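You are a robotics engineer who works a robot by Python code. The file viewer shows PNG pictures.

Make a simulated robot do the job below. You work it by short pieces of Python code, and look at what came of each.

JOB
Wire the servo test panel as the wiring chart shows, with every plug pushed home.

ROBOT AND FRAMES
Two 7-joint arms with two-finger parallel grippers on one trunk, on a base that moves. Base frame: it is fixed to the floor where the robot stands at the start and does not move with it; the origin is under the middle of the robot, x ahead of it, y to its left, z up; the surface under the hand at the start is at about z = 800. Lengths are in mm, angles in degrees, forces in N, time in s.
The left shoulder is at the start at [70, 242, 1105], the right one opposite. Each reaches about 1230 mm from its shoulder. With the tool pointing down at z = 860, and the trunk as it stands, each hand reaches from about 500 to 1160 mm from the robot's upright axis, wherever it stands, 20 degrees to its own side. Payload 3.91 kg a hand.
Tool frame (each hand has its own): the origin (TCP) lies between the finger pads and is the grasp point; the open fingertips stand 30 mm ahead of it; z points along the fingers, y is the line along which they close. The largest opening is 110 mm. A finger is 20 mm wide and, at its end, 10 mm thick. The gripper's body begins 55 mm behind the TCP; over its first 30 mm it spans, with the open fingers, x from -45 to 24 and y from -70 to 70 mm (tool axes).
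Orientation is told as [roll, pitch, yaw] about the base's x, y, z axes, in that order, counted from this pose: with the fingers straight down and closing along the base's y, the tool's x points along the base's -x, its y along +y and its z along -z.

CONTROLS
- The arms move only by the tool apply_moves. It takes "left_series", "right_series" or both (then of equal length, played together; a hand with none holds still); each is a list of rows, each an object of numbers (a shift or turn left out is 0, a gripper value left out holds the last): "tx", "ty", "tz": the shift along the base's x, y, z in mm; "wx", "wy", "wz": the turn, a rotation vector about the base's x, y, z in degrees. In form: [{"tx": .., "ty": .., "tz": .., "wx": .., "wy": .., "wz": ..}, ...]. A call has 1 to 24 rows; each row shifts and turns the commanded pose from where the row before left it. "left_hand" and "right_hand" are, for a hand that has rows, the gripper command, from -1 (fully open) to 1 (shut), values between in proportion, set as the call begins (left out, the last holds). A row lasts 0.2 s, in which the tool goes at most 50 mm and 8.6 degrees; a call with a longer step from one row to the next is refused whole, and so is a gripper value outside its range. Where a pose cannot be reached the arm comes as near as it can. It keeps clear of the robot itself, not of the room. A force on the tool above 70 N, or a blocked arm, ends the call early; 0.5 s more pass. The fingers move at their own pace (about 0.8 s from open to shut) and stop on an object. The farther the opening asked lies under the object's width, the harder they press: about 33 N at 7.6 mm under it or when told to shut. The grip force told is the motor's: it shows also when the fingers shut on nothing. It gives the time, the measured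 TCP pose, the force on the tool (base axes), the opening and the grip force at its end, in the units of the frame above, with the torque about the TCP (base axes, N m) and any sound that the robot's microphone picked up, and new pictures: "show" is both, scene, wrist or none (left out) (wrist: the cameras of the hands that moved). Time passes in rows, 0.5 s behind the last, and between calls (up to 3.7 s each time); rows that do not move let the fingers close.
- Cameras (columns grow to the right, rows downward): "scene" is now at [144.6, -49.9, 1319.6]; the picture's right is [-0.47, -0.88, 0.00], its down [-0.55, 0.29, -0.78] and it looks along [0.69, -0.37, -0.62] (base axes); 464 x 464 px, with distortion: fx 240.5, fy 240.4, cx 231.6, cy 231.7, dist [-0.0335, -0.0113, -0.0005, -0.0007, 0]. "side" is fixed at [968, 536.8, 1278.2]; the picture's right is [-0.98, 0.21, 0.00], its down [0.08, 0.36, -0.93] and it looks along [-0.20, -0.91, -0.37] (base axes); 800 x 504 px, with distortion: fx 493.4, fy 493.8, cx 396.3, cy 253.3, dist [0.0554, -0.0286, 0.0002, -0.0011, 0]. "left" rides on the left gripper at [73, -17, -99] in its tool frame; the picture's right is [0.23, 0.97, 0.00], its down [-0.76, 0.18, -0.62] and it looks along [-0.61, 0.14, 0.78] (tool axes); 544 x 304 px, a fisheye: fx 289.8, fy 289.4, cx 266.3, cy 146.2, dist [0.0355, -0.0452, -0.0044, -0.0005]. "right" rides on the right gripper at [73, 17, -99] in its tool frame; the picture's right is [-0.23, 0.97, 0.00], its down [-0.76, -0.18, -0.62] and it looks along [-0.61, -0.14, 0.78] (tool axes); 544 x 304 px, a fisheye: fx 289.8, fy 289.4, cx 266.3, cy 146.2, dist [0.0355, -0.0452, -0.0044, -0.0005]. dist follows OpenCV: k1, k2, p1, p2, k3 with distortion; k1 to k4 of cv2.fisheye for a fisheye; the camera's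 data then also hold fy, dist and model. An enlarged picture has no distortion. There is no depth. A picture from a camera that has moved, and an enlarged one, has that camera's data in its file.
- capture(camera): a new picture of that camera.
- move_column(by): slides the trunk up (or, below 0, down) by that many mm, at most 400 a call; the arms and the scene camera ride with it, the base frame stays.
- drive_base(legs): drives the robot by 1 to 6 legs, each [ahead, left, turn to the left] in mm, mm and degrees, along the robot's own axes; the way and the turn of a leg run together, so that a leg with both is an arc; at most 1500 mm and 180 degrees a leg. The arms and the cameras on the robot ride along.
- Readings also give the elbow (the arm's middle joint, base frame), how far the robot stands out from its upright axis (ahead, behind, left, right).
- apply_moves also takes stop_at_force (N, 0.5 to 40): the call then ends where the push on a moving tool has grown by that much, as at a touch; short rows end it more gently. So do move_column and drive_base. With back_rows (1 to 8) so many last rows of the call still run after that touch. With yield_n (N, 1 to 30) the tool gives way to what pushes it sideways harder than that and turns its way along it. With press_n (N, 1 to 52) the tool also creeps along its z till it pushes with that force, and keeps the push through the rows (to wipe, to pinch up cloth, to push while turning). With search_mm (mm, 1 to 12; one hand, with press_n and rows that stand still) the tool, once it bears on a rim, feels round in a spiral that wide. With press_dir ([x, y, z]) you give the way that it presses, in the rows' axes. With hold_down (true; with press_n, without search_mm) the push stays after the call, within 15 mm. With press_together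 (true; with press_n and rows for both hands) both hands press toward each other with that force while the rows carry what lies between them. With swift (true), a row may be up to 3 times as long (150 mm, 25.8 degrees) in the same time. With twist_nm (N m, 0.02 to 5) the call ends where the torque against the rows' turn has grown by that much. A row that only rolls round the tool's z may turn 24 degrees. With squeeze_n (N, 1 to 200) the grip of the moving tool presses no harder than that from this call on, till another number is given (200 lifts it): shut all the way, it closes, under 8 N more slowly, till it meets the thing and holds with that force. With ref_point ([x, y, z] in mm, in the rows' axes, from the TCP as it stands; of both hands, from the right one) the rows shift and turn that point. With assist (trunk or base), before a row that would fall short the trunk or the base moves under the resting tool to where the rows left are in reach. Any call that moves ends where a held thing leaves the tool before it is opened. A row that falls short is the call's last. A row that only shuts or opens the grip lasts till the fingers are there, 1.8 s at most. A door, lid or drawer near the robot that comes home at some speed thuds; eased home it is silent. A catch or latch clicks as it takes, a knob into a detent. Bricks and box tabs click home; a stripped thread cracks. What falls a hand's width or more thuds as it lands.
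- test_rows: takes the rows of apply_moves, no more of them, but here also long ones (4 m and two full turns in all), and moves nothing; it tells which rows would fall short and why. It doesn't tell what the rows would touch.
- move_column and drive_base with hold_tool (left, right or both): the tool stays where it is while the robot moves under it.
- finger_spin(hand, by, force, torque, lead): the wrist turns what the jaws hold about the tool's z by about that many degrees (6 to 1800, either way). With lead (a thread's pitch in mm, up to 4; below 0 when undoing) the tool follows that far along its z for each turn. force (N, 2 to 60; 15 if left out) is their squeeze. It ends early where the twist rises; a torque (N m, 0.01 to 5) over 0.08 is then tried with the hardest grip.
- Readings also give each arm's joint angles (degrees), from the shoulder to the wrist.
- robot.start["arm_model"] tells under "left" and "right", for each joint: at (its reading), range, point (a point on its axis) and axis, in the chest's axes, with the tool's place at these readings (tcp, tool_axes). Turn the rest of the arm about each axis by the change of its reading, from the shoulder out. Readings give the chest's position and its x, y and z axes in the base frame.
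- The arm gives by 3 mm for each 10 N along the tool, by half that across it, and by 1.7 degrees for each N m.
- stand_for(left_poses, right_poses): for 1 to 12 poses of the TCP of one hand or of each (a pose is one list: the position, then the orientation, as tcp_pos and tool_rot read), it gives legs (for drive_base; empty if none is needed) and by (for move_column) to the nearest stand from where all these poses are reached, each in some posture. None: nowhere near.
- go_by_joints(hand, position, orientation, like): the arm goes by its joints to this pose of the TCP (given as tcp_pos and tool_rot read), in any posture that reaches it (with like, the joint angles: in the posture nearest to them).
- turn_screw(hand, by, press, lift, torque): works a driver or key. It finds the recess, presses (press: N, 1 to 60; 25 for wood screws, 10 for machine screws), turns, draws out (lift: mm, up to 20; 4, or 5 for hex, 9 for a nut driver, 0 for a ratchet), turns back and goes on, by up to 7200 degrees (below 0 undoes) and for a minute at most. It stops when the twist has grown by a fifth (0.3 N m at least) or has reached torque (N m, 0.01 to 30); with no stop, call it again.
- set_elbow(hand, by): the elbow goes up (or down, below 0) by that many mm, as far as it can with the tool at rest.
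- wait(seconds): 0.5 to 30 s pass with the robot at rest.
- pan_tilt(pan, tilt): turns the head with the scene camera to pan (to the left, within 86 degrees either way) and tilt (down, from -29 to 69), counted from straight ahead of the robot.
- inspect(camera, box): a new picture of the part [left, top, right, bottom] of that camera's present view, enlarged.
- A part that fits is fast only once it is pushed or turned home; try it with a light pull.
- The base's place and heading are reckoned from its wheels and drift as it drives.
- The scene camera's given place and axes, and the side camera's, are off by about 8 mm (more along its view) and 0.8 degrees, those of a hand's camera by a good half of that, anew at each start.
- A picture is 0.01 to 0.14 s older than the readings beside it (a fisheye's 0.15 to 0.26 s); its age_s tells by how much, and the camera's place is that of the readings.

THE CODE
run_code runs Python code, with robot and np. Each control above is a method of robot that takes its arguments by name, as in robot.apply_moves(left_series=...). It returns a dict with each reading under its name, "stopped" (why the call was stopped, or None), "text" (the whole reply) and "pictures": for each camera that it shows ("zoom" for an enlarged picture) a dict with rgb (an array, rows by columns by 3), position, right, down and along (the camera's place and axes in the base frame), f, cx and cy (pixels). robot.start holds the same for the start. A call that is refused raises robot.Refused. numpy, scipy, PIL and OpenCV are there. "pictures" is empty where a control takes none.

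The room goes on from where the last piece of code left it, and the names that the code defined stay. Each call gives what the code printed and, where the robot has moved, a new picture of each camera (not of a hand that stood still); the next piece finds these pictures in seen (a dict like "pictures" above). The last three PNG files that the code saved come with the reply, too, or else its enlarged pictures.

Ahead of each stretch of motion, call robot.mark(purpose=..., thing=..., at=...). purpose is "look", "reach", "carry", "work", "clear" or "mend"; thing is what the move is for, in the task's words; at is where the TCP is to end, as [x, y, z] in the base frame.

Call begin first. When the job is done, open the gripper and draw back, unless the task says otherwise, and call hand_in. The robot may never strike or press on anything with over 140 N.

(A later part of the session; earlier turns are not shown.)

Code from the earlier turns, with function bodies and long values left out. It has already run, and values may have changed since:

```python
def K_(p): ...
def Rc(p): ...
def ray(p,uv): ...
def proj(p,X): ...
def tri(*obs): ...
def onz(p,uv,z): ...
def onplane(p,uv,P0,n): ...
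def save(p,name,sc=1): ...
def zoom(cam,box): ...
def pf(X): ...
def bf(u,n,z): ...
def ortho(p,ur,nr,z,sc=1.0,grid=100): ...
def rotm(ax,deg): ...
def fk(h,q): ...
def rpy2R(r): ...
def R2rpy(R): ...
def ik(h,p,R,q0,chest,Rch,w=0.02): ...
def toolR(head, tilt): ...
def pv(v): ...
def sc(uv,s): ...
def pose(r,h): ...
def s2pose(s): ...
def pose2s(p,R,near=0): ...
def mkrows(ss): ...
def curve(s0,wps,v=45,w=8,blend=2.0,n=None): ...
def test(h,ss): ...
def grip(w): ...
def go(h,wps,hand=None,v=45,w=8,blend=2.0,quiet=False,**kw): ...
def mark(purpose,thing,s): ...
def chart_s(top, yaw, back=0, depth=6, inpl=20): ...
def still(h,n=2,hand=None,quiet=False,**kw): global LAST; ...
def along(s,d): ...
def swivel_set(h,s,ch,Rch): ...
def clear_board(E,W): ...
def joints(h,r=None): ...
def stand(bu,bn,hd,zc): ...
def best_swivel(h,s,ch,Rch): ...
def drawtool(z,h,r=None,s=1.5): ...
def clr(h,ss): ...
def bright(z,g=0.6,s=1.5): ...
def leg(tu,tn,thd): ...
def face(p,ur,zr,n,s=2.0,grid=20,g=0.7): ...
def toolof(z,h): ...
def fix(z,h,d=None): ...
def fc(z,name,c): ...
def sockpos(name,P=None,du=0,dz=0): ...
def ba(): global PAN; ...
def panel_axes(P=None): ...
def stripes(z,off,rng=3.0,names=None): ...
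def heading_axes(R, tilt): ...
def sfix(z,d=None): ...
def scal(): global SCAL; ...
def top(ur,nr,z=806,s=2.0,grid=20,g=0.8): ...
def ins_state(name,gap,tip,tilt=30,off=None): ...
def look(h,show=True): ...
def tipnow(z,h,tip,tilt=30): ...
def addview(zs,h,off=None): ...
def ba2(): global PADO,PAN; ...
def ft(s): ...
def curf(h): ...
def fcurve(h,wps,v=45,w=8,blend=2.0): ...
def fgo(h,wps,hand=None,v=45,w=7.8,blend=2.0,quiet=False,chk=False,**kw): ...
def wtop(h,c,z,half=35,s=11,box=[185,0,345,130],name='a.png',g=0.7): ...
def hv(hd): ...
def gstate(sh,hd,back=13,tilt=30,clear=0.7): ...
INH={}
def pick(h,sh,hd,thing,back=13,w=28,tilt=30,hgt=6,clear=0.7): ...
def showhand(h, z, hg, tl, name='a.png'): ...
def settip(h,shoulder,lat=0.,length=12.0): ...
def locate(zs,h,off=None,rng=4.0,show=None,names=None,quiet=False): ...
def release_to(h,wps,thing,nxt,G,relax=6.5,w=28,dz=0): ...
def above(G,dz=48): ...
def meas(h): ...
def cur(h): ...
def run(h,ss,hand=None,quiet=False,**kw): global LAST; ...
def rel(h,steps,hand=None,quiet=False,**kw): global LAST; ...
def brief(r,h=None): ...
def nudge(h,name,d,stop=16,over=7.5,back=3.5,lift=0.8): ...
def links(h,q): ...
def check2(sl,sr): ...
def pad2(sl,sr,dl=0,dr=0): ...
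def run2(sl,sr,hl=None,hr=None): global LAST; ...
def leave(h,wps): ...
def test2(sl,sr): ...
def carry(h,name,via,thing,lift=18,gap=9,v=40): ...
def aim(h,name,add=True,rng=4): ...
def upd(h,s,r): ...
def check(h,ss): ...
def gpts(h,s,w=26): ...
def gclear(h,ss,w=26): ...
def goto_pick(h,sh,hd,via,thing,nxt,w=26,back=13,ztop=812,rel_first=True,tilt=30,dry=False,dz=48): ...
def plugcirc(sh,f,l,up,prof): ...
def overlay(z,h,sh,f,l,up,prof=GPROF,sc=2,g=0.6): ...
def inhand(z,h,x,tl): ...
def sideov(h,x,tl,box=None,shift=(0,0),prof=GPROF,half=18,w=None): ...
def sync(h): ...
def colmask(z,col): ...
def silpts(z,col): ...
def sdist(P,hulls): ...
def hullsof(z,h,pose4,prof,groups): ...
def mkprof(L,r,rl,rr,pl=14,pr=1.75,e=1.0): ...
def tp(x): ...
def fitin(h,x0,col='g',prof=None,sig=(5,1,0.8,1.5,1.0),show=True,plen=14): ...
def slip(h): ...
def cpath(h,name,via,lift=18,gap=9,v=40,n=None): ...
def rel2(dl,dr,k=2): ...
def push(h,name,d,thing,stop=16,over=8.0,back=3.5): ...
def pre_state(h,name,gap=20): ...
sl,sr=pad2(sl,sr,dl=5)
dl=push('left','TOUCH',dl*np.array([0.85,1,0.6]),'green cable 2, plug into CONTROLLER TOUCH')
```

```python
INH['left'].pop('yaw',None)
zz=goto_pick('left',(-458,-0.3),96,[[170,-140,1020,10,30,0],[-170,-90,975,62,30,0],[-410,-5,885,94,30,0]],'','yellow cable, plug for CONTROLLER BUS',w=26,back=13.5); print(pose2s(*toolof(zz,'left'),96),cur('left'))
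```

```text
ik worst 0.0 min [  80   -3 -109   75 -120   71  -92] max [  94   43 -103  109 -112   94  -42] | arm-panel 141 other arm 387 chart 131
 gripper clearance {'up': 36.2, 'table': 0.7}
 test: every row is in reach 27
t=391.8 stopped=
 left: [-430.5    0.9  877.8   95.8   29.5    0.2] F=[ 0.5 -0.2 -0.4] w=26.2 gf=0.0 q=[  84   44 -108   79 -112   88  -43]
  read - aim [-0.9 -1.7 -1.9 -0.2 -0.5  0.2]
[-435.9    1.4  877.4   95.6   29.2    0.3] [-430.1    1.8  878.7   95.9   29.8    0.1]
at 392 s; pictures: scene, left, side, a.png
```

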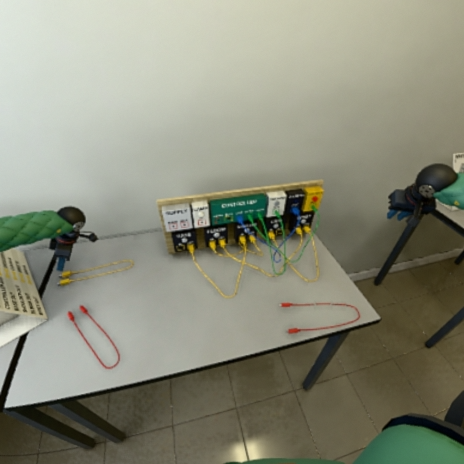

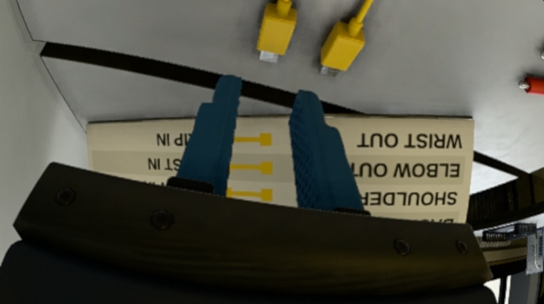

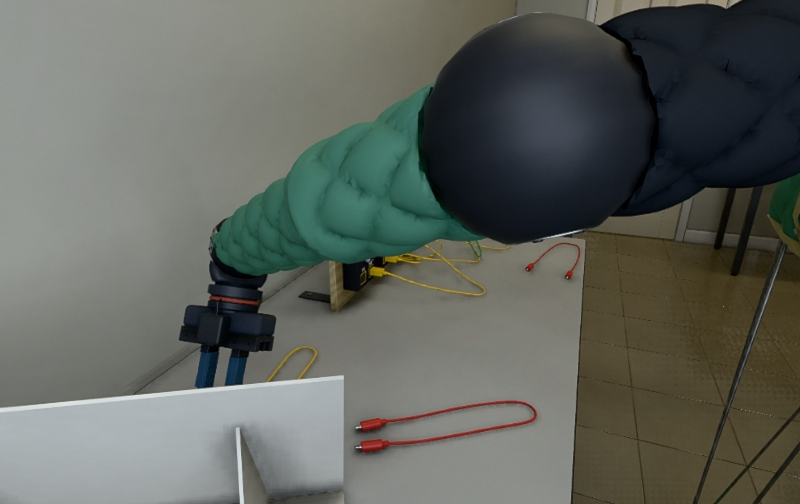

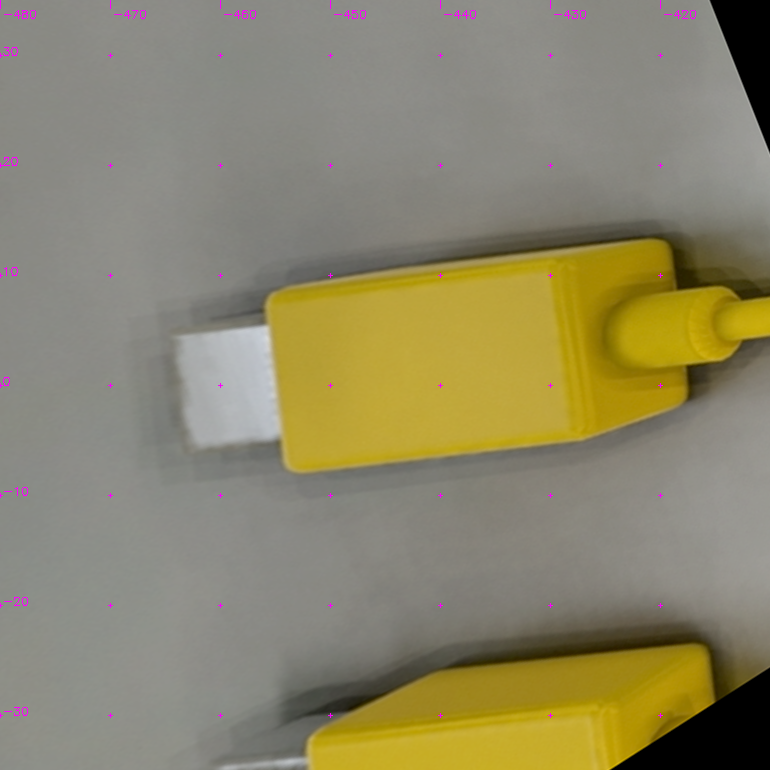

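```python
r=pick('left',(-455.6,0.3),96.2,'yellow cable, plug for CONTROLLER BUS',w=26,back=13.5,clear=0.5)
```

```text
t=393.9 stopped=
 left: [-426.9    2.1  832.5   95.8   29.6    0.3] F=[-0.2 -0.  -0.5] w=15.9 gf=33.0 q=[  80   42 -108   76 -113   85  -43]
axis height -26.0 tilt 29.7
at 394 s; pictures: scene, left, side, a.png
```

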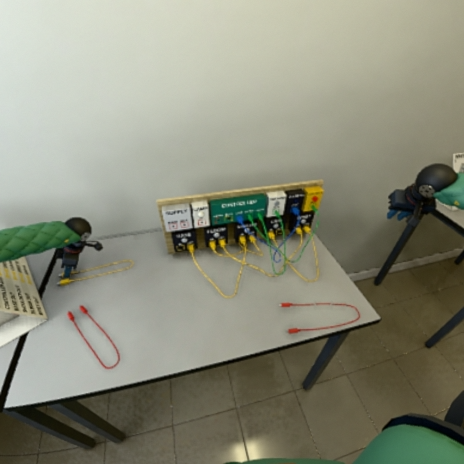

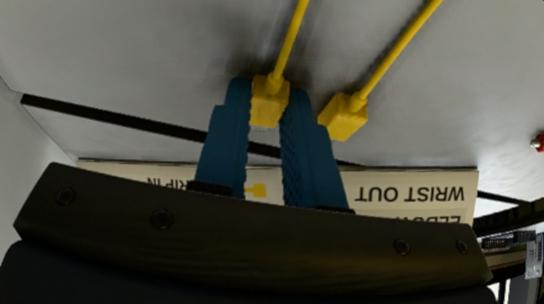

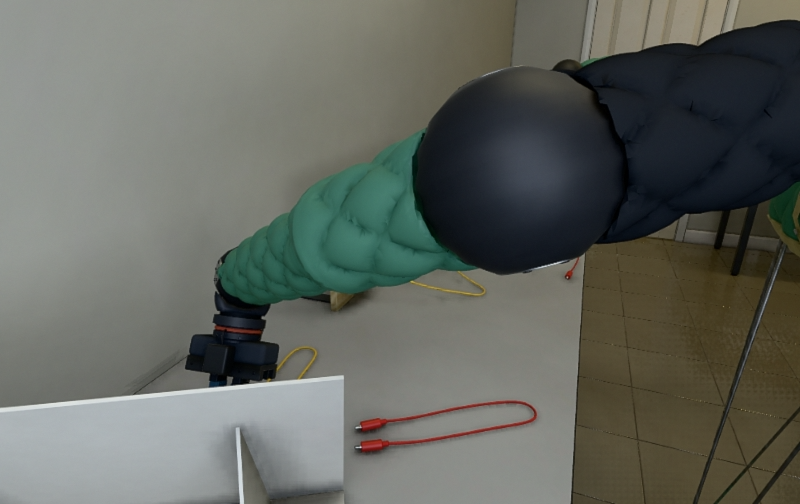

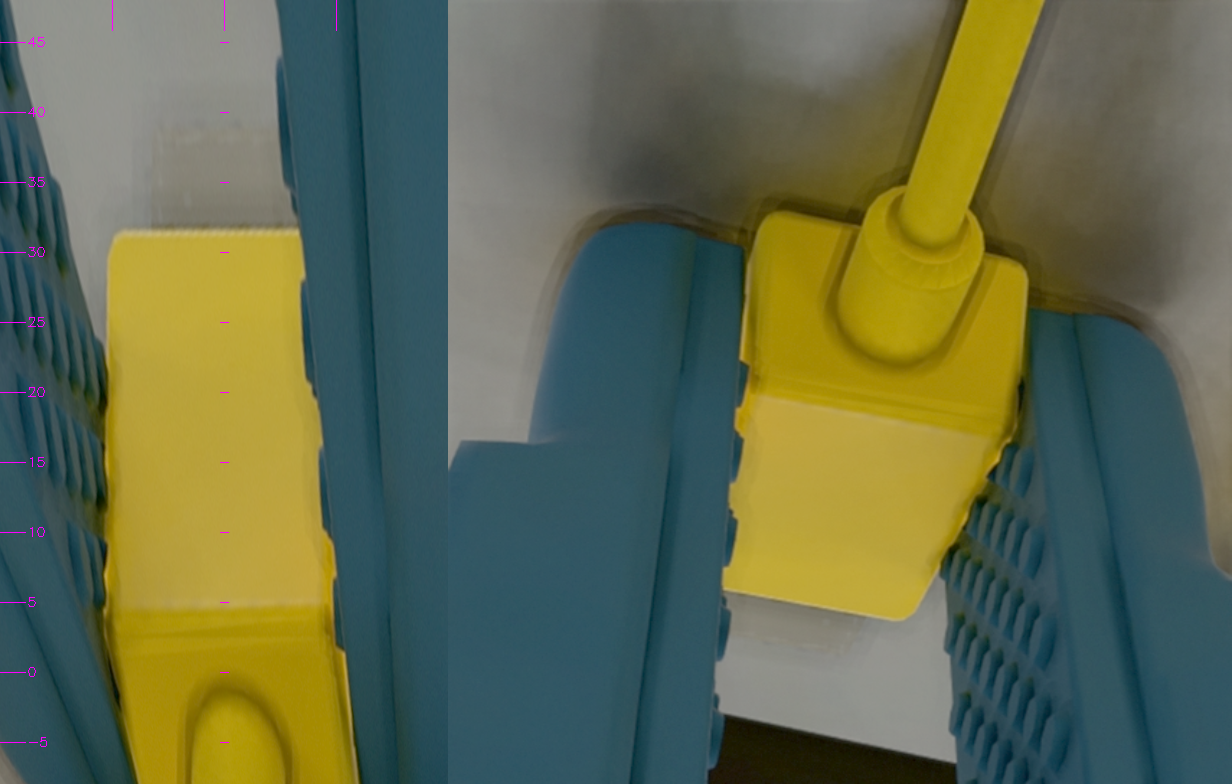

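```python
INH['left']['up']=-25.7; settip('left',30.9,0.,12.0)
d=carry('left','BUS',[[-385,5,880,72,29.7,0],[-290,-30,895,35,29.7,0],[-150,-110,925,5,29.7,0,36],[40,-150,985,0,29.7,0,34],[175,-140,1000,0,29.7,0,32]],'yellow cable, plug into CONTROLLER BUS')
save(top((-460,220),(-320,40),806,1.6,20),'b.png')
```

```text
ik worst 0.0 min [  80    8 -115   75 -132   65  -89] max [  92   45 -106  114 -113   86  -43] | arm-panel 175 other arm 485 chart 128
t=401.1 stopped=
 left: [196.6 -57.8 994.7   0.1  29.5  -0.1] F=[ 0.5 -0.   0.7] w=15.8 gf=33.6 q=[  91    9 -106   92 -121   72  -88]
  read - aim [ 1.   0.9 -0.2 -0.1 -0.2 -0.1]
locate off [0.14, -0.89, -0.36] turn [0.16, 0.15, -0.03] n 255 good 252 rms 0.07 ['AUX', 'BASEIN', 'BASEOUT', 'BUS', 'ELBOWIN', 'ELBOWOUT', 'LAMP', 'MAIN', 'POWER', 'SHOULDERIN', 'SHOULDEROUT', 'STOP', 'TOUCH', 'TOUCHPAD', 'USB']
socket - tip [-1.1  5.5  0.1] tool [196.7 -55.9 994.7   0.1  29.5  -0.2] tilt at grip 29.7
at 401 s; pictures: scene, left, side, a.png, b.png
```

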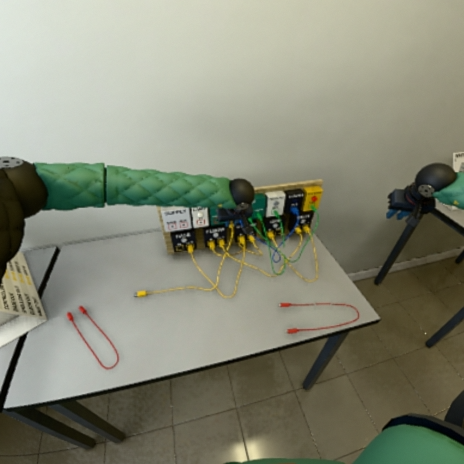

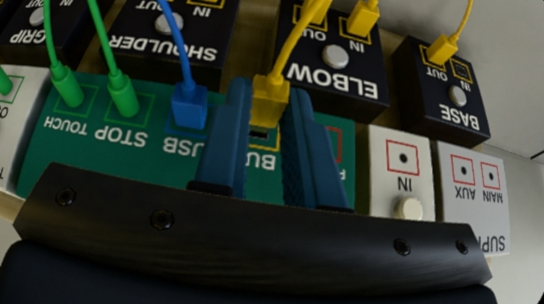

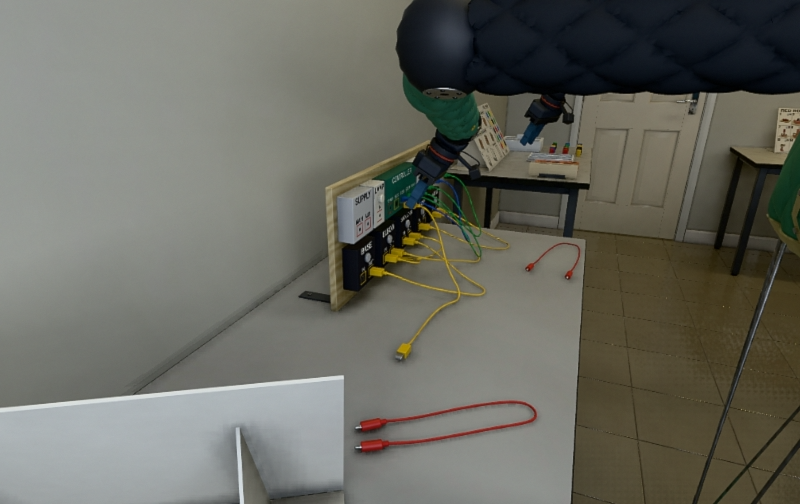

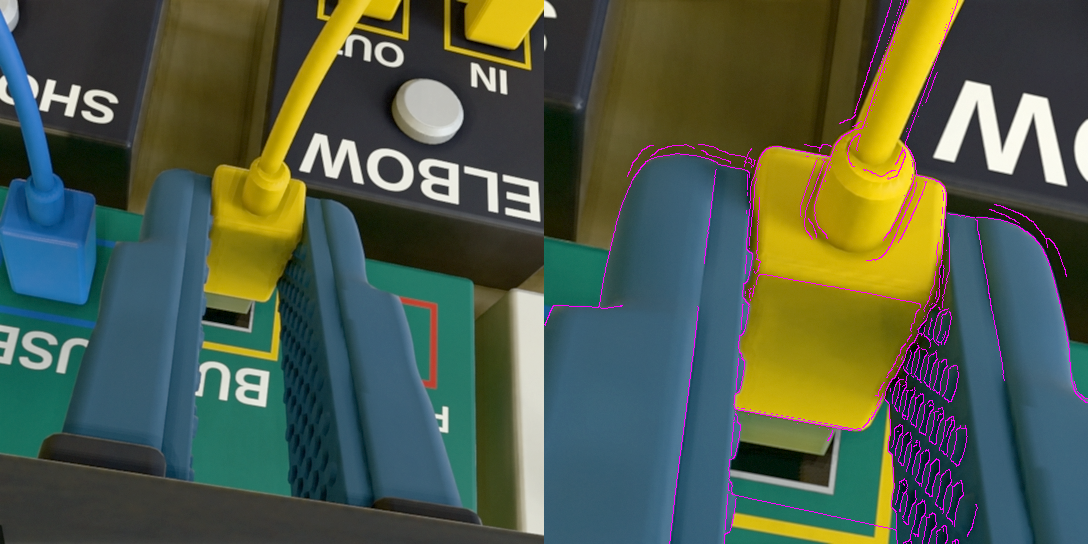

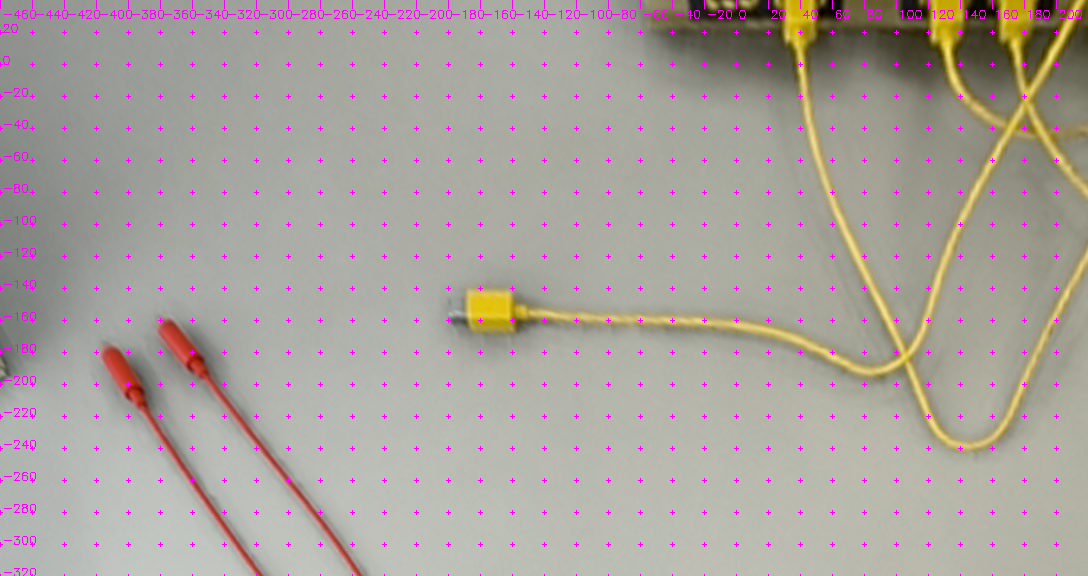

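```python
d=push('left','BUS',d*np.array([0.85,1,0.85]),'yellow cable, plug into CONTROLLER BUS')
save(top((-210,-120),(-200,-120),812,9,10),'b.png'); z=zoom('side',[383,338,423,366]); save(z,'c.png',1)
```

```text
t=404.6 stopped=stopped in row 15 (left hand): the force on the tool changed
 left: [195.9 -37.2 994.1   0.6  29.1   0.2] F=[-2.4 -2.6  1.1] w=15.8 gf=33.7 q=[  91    9 -106   89 -120   72  -90]
 heard: snap
locate off [-0.07, -1.16, 0.25] turn [0.22, 0.19, -0.11] n 227 good 221 rms 0.07 ['AUX', 'BASEIN', 'BASEOUT', 'BUS', 'ELBOWIN', 'LAMP', 'MAIN', 'POWER', 'STOP', 'TOUCH', 'TOUCHPAD', 'USB']
socket - tip [  0.3 -14.4   0.9] tool [195.6 -36.2 994.7   0.7  29.2   0.1] tilt at grip 29.7
at 405 s; pictures: scene, left, side, a.png, b.png, c.png
```

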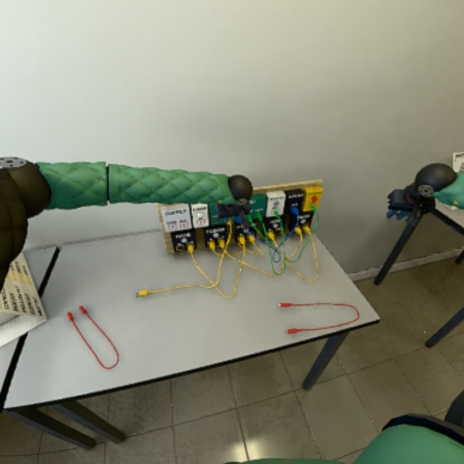

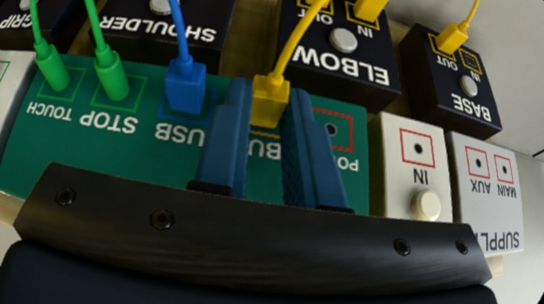

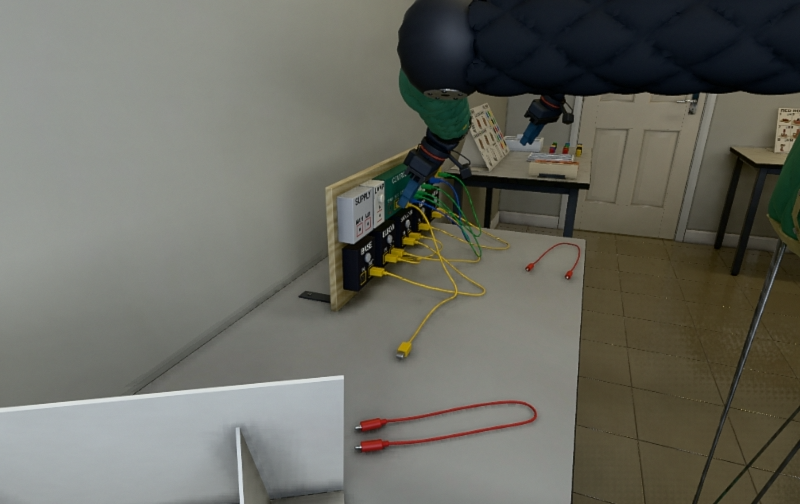

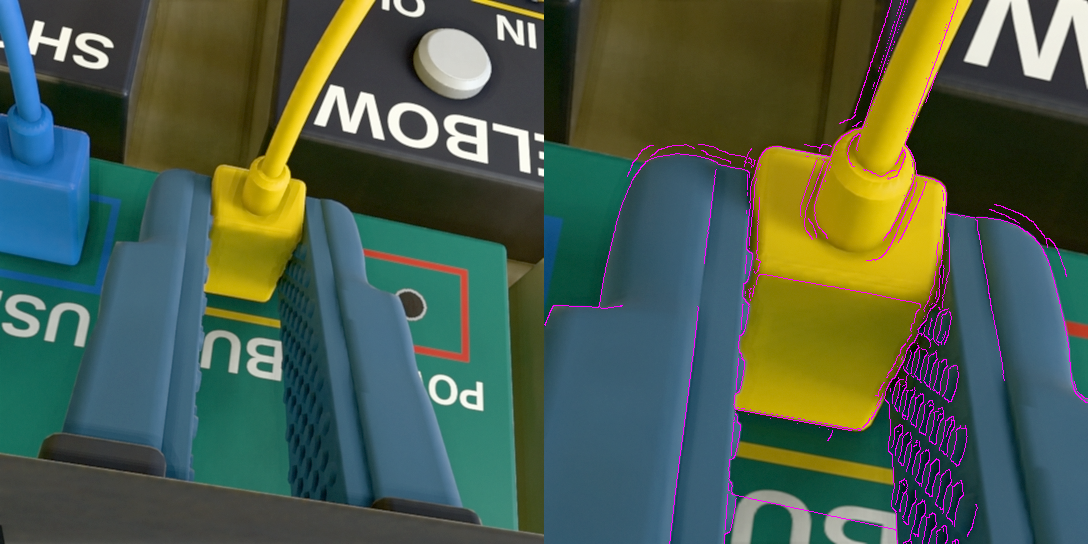

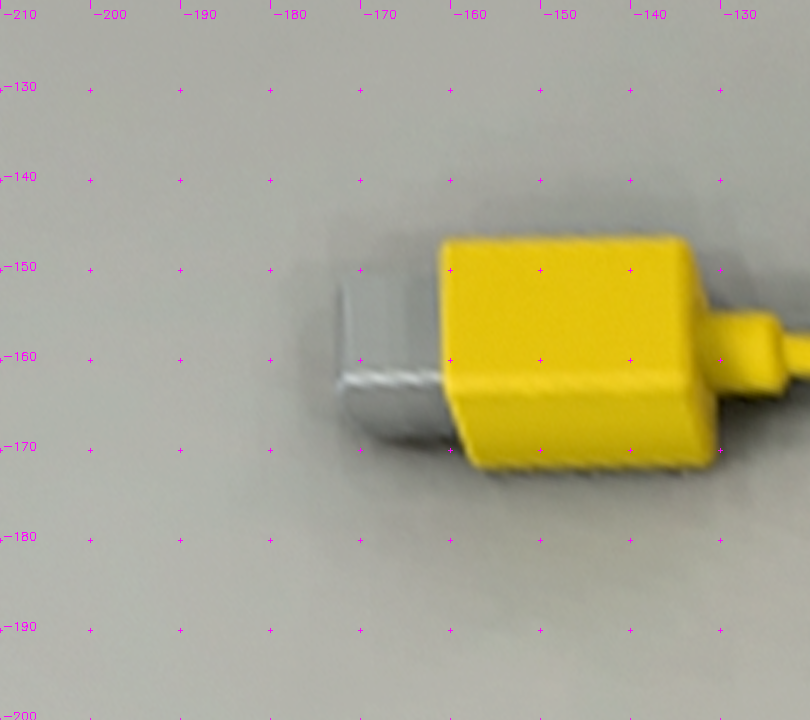

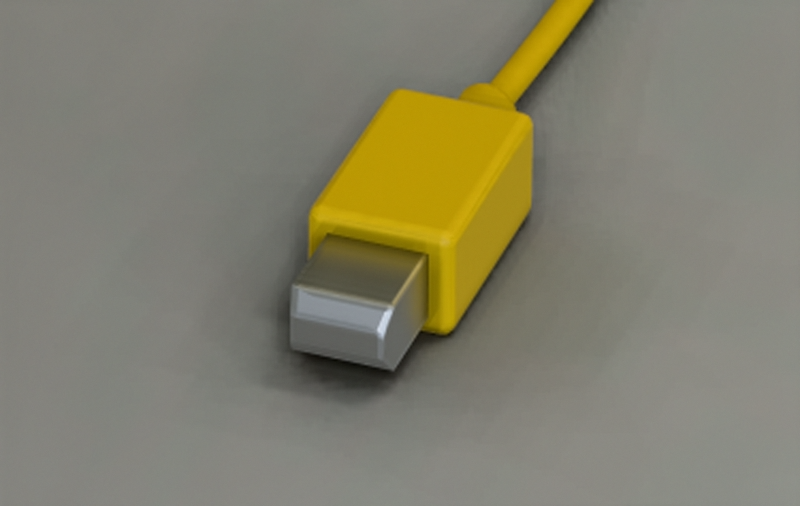

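```python
zz=goto_pick('left',(-160,-154.7),90.5,[[70,-125,1000,22,30,0],[-115,-152,890,84,30,0]],'','yellow cable, plug for BASE IN',w=26,back=13.5); print(cur('left'))
```

```text
ik worst 0.0 min [  77    8 -107   87 -120   71  -91] max [  93   31 -104  108 -111  101  -16] | arm-panel 145 other arm 485 chart 181
 gripper clearance {'up': 30.5, 'table': 0.7}
 test: every row is in reach 20
t=409.1 stopped=
 left: [-130.9 -156.9  879.8   90.1   30.3    0. ] F=[ 1.  -0.4 -0.8] w=25.9 gf=0.1 q=[  80   32 -106  102 -112  101  -15]
  read - aim [ 0.6 -2.5  0.1 -0.4  0.3  0. ]
[-131.2 -155.7  879.7   90.3   30.1    0. ]
at 409 s; pictures: scene, left, side, a.png
```

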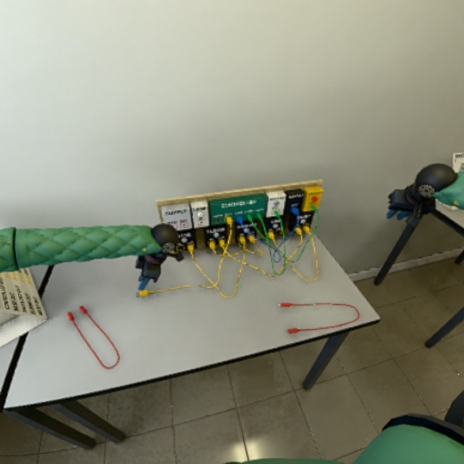

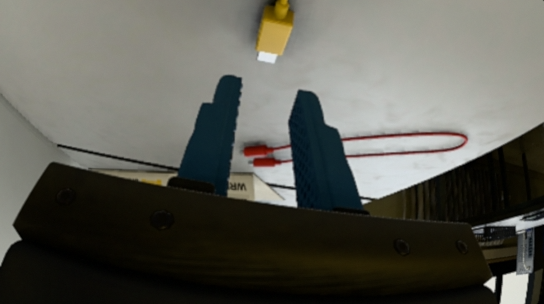

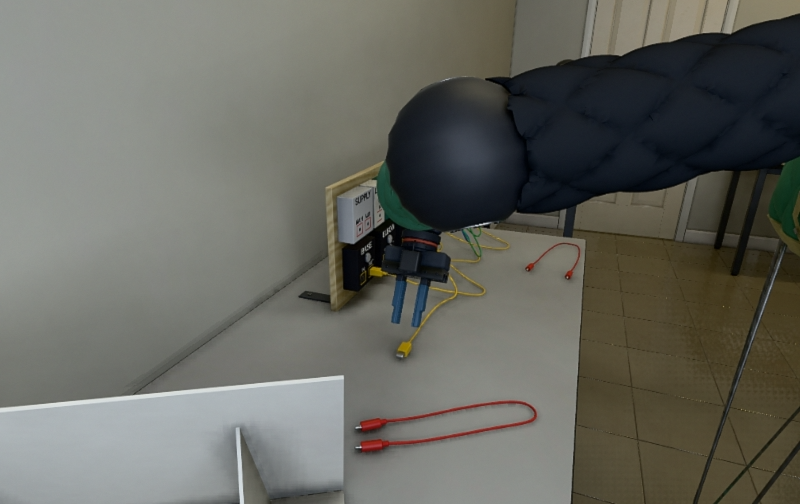

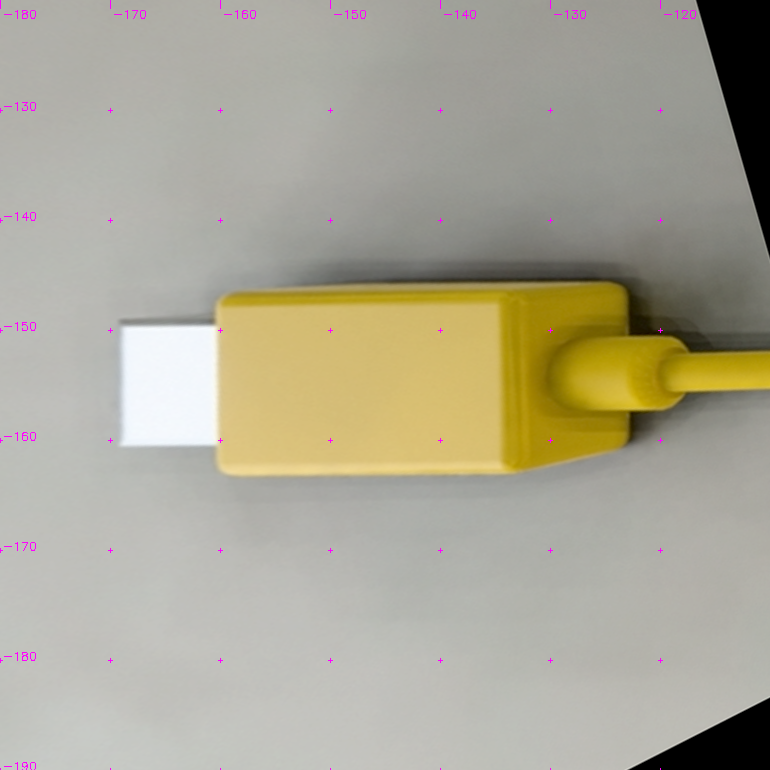

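```python
r=pick('left',(-160.2,-155.0),90.4,'yellow cable, plug for BASE IN',w=26,back=13.5,clear=0.3)
```

```text
t=411.3 stopped=
 left: [-133.  -153.9  835.2   90.    30.5    0. ] F=[-0.1 -0.2  0. ] w=15.9 gf=32.8 q=[  78   31 -107  100 -114   98  -16]
axis height -28.3 tilt 30.4
at 411 s; pictures: scene, left, side, a.png
```

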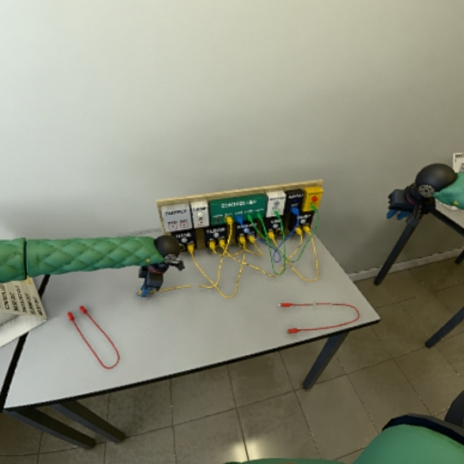

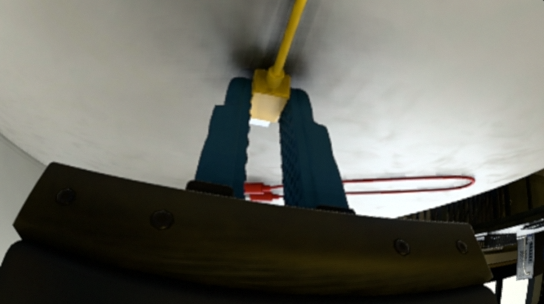

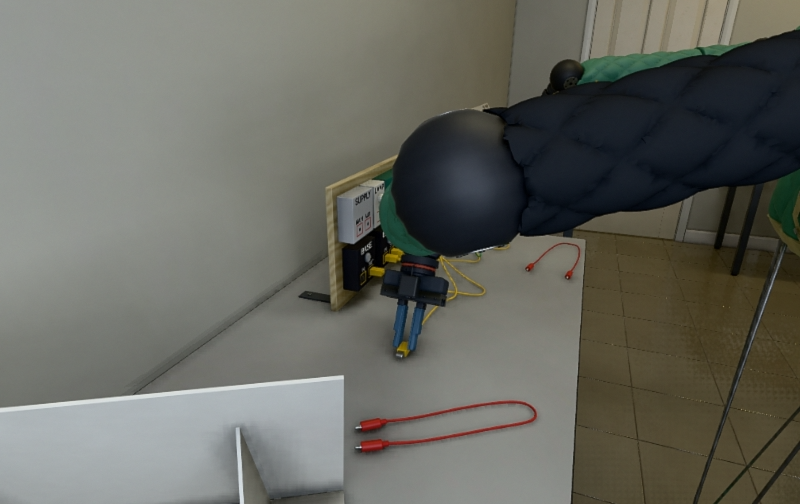

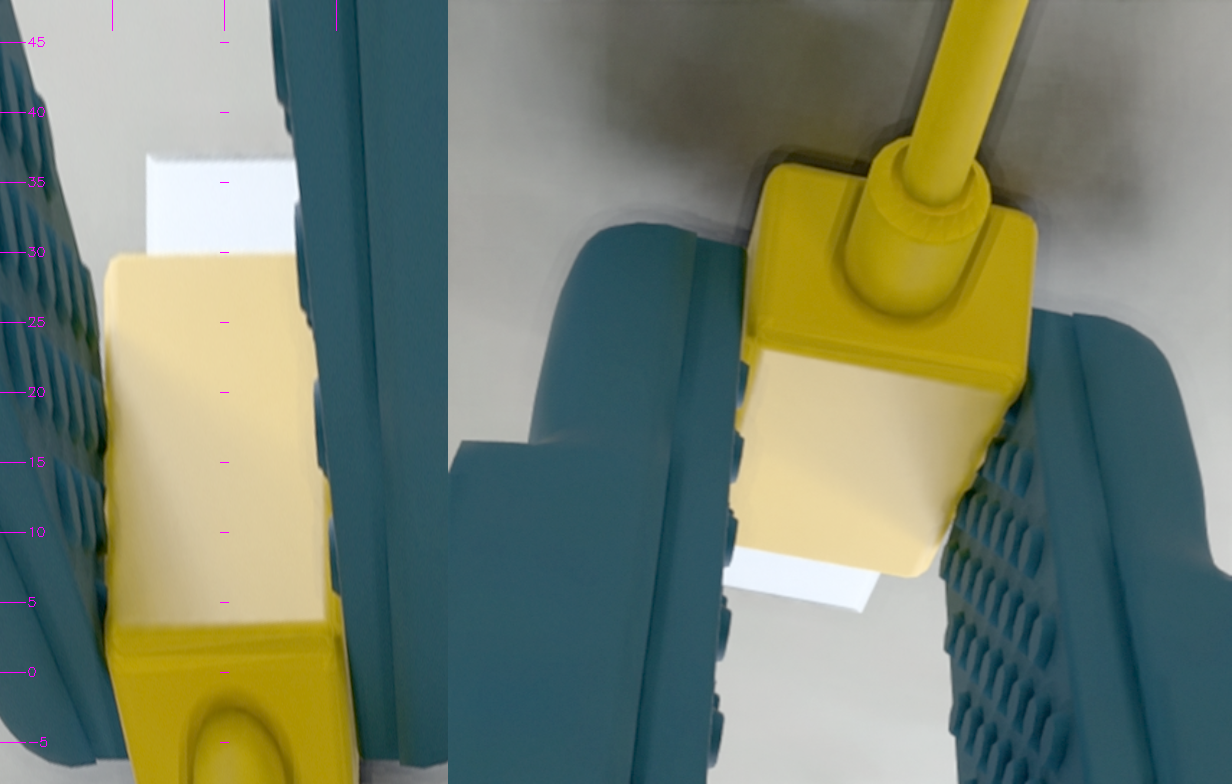

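```python
z=zoom('left',[215,50,315,150]); print(pose2s(*toolof(z,'left'),90), cur('left'))
z=zoom('side',[383,330,427,362]); save(bright(z,0.7,1.3),'a.png')
```

```text
[-133.  -153.7  833.4   90.1   30.4    0.2] [-132.4 -154.5  833.    90.3   30.1    0. ]
at 411 s; pictures: a.png
```

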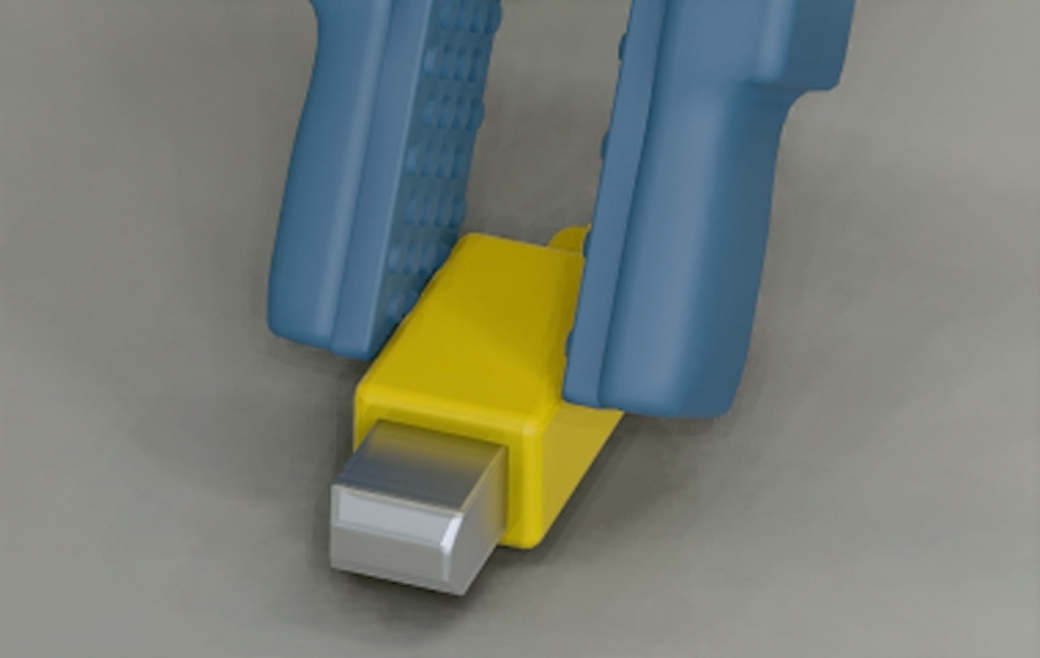

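```python
INH['left']['up']=-26.6; settip('left',26.7,0.,12.0)
d=carry('left','BASEIN',[[-100,-165,878,55,30.4,0],[-22,-145,890,8,30.4,0]],'yellow cable, plug into BASE IN',gap=8)
```

```text
ik worst 0.0 min [  77   24 -117   98 -134   60  -87] max [  89   30 -107  111 -113   98  -16] | arm-panel 142 other arm 485 chart 179
t=415.6 stopped=
 left: [  0.3 -53.  885.1   0.3  30.5  -0.1] F=[ 0.5 -0.8  0.1] w=16.0 gf=32.6 q=[  89   25 -117  100 -131   60  -86]
  read - aim [ 0.4  1.3 -0.6  0.1  0.1 -0.1]
locate off [-0.14, 0.34, 2.4] turn [0.04, -0.0, -0.05] n 55 good 55 rms 0.05 ['BASEIN', 'BASEOUT', 'ELBOWIN', 'ELBOWOUT']
socket - tip [0.9 6.9 0.5] tool [ -1.3 -52.9 887.5   0.3  30.5  -0.2] tilt at grip 30.4
at 416 s; pictures: scene, left, side, a.png
```

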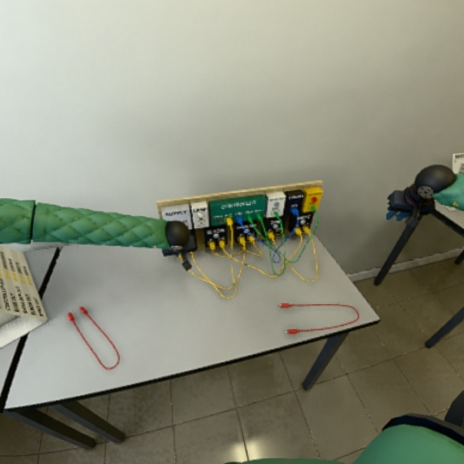

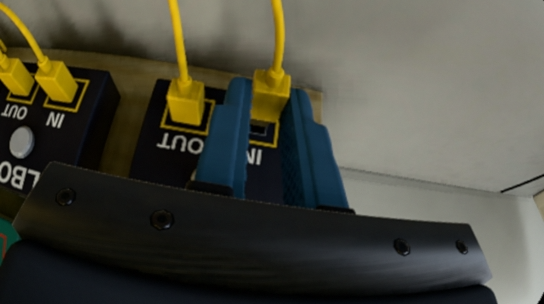

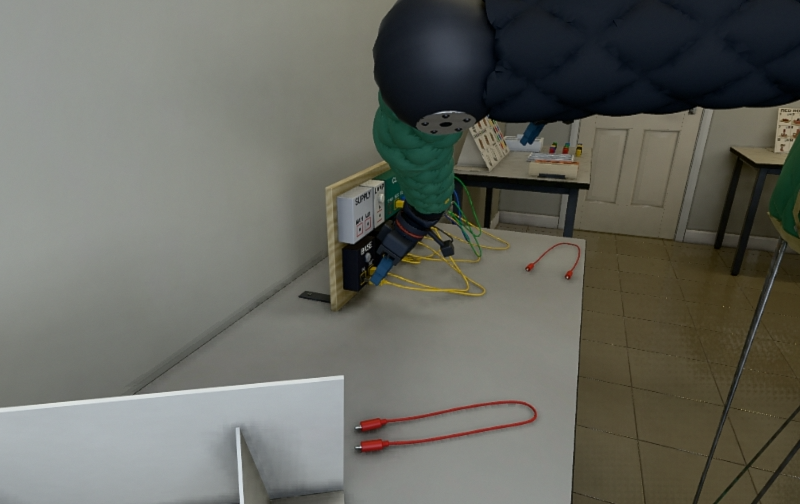

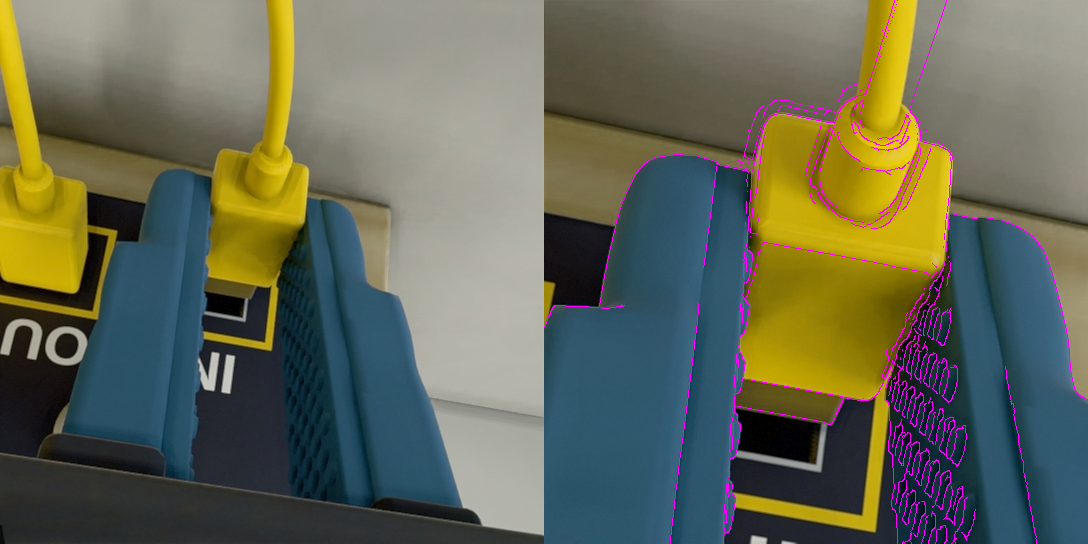

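```python
d=push('left','BASEIN',d*np.array([0.7,1,0.5]),'yellow cable, plug into BASE IN')
save(top((-420,-320),(-230,-140),806.5,9,10),'b.png'); z=zoom('side',[350,412,402,460]); save(z,'c.png',1)
```

```text
t=419.3 stopped=
 left: [ -0.3 -37.  886.6   0.2  30.4  -0.3] F=[ 2.7  6.9 -1.6] w=16.0 gf=33.1 q=[  89   25 -116   98 -130   60  -88]
 a touch in row 13; it went on from row 14: 
 heard: snap
locate off [-1.28, -2.86, -0.43] turn [0.03, -0.03, -0.02] n 62 good 55 rms 0.08 ['BASEIN', 'BASEOUT', 'ELBOWIN', 'ELBOWOUT']
socket - tip [  0.3 -11.6  -0.9] tool [ -2.  -37.6 886.    0.2  30.5  -0.3] tilt at grip 30.4
at 419 s; pictures: scene, left, side, a.png, b.png, c.png
```

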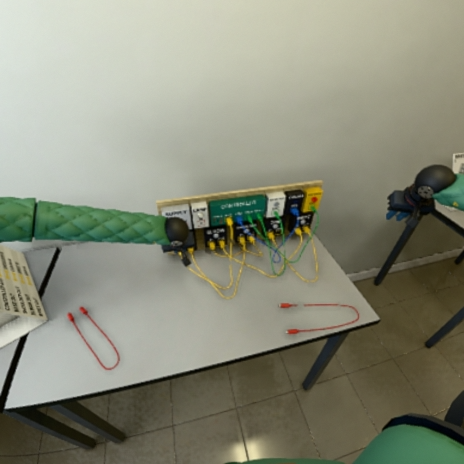

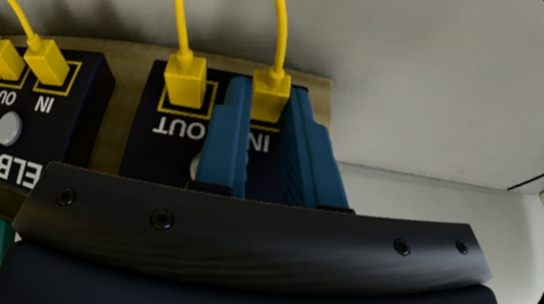

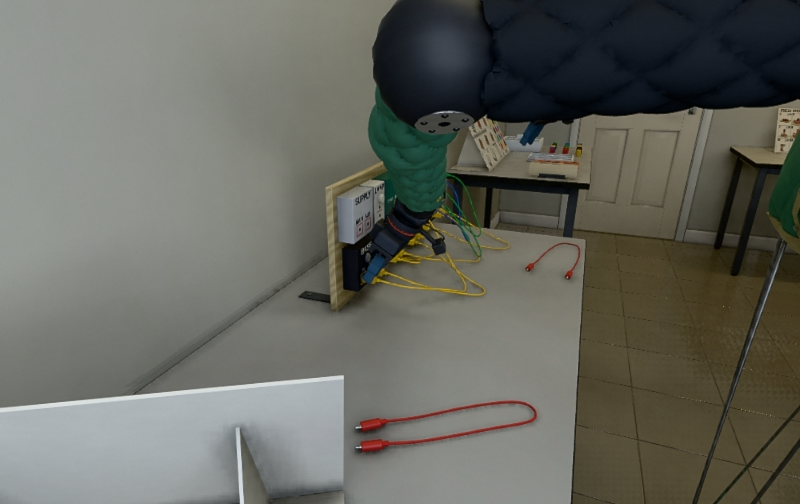

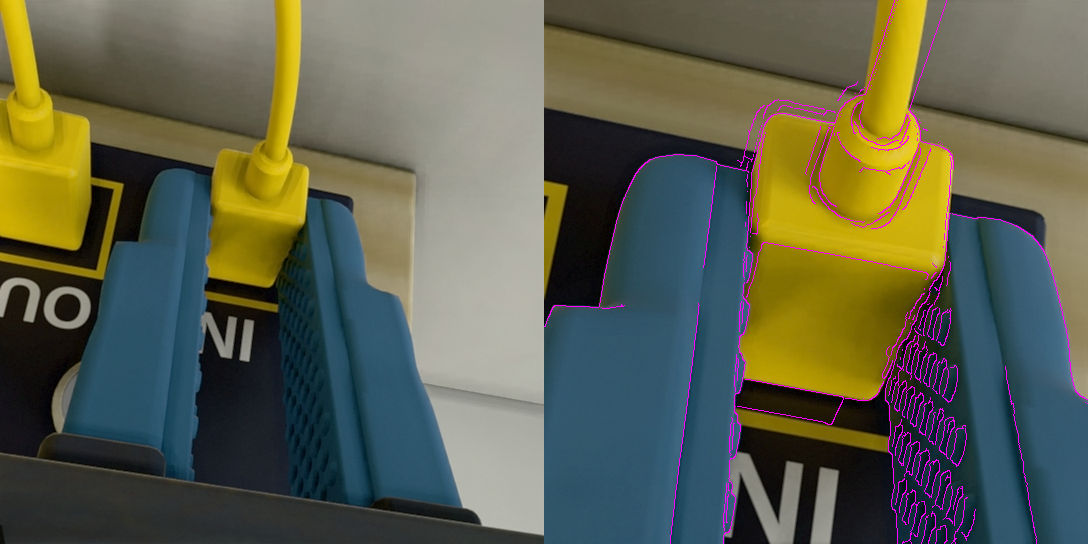

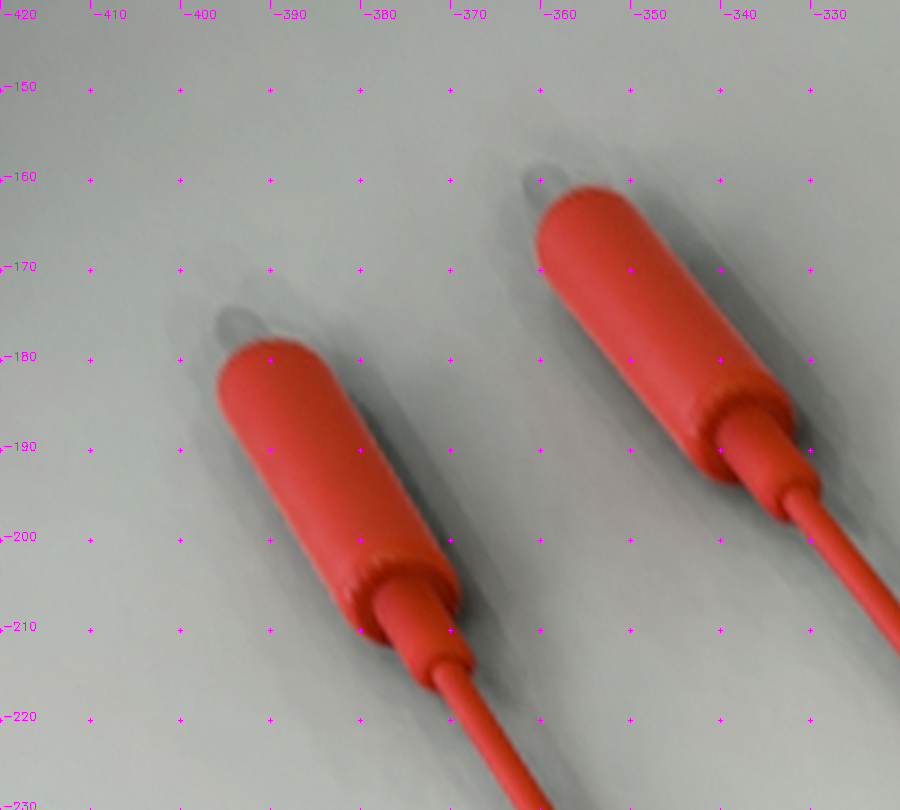

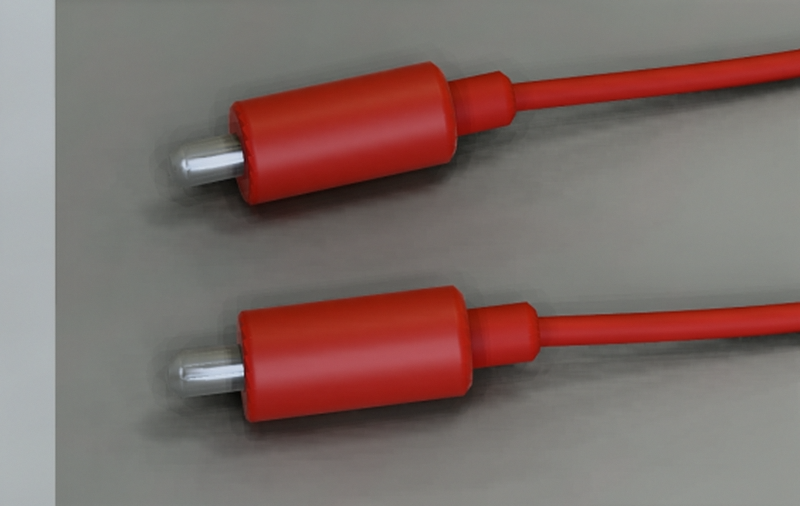

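```python
zz=goto_pick('left',(-353.5,-166.5),38,[[-130,-120,910,14,30,0],[-315,-178,875,37,30,0]],'','red cable, plug for LAMP IN',w=24,back=15,ztop=806.5); print(cur('left'))
```

```text
ik worst 0.0 min [  87   24 -124   97 -141   59  -88] max [  93   57 -116  120 -129   74  -61] | arm-panel 127 other arm 485 chart 168
 gripper clearance {'low': 34.2, 'knobs low': 23.2, 'plugs low': 27.1, 'lamp': 38.8, 'table': 0.7}
 test: every row is in reach 16
t=424.0 stopped=
 left: [-335.4 -188.3  878.9   37.8   30.     0.3] F=[-0.4 -0.4 -0.9] w=23.5 gf=0.0 q=[  90   57 -122  119 -138   73  -64]
  read - aim [-0.3  1.9 -0.8 -0.2 -0.   0.3]
[-335.2 -189.2  879.3   37.9   30.     0.1]
at 424 s; pictures: scene, left, side, a.png
```

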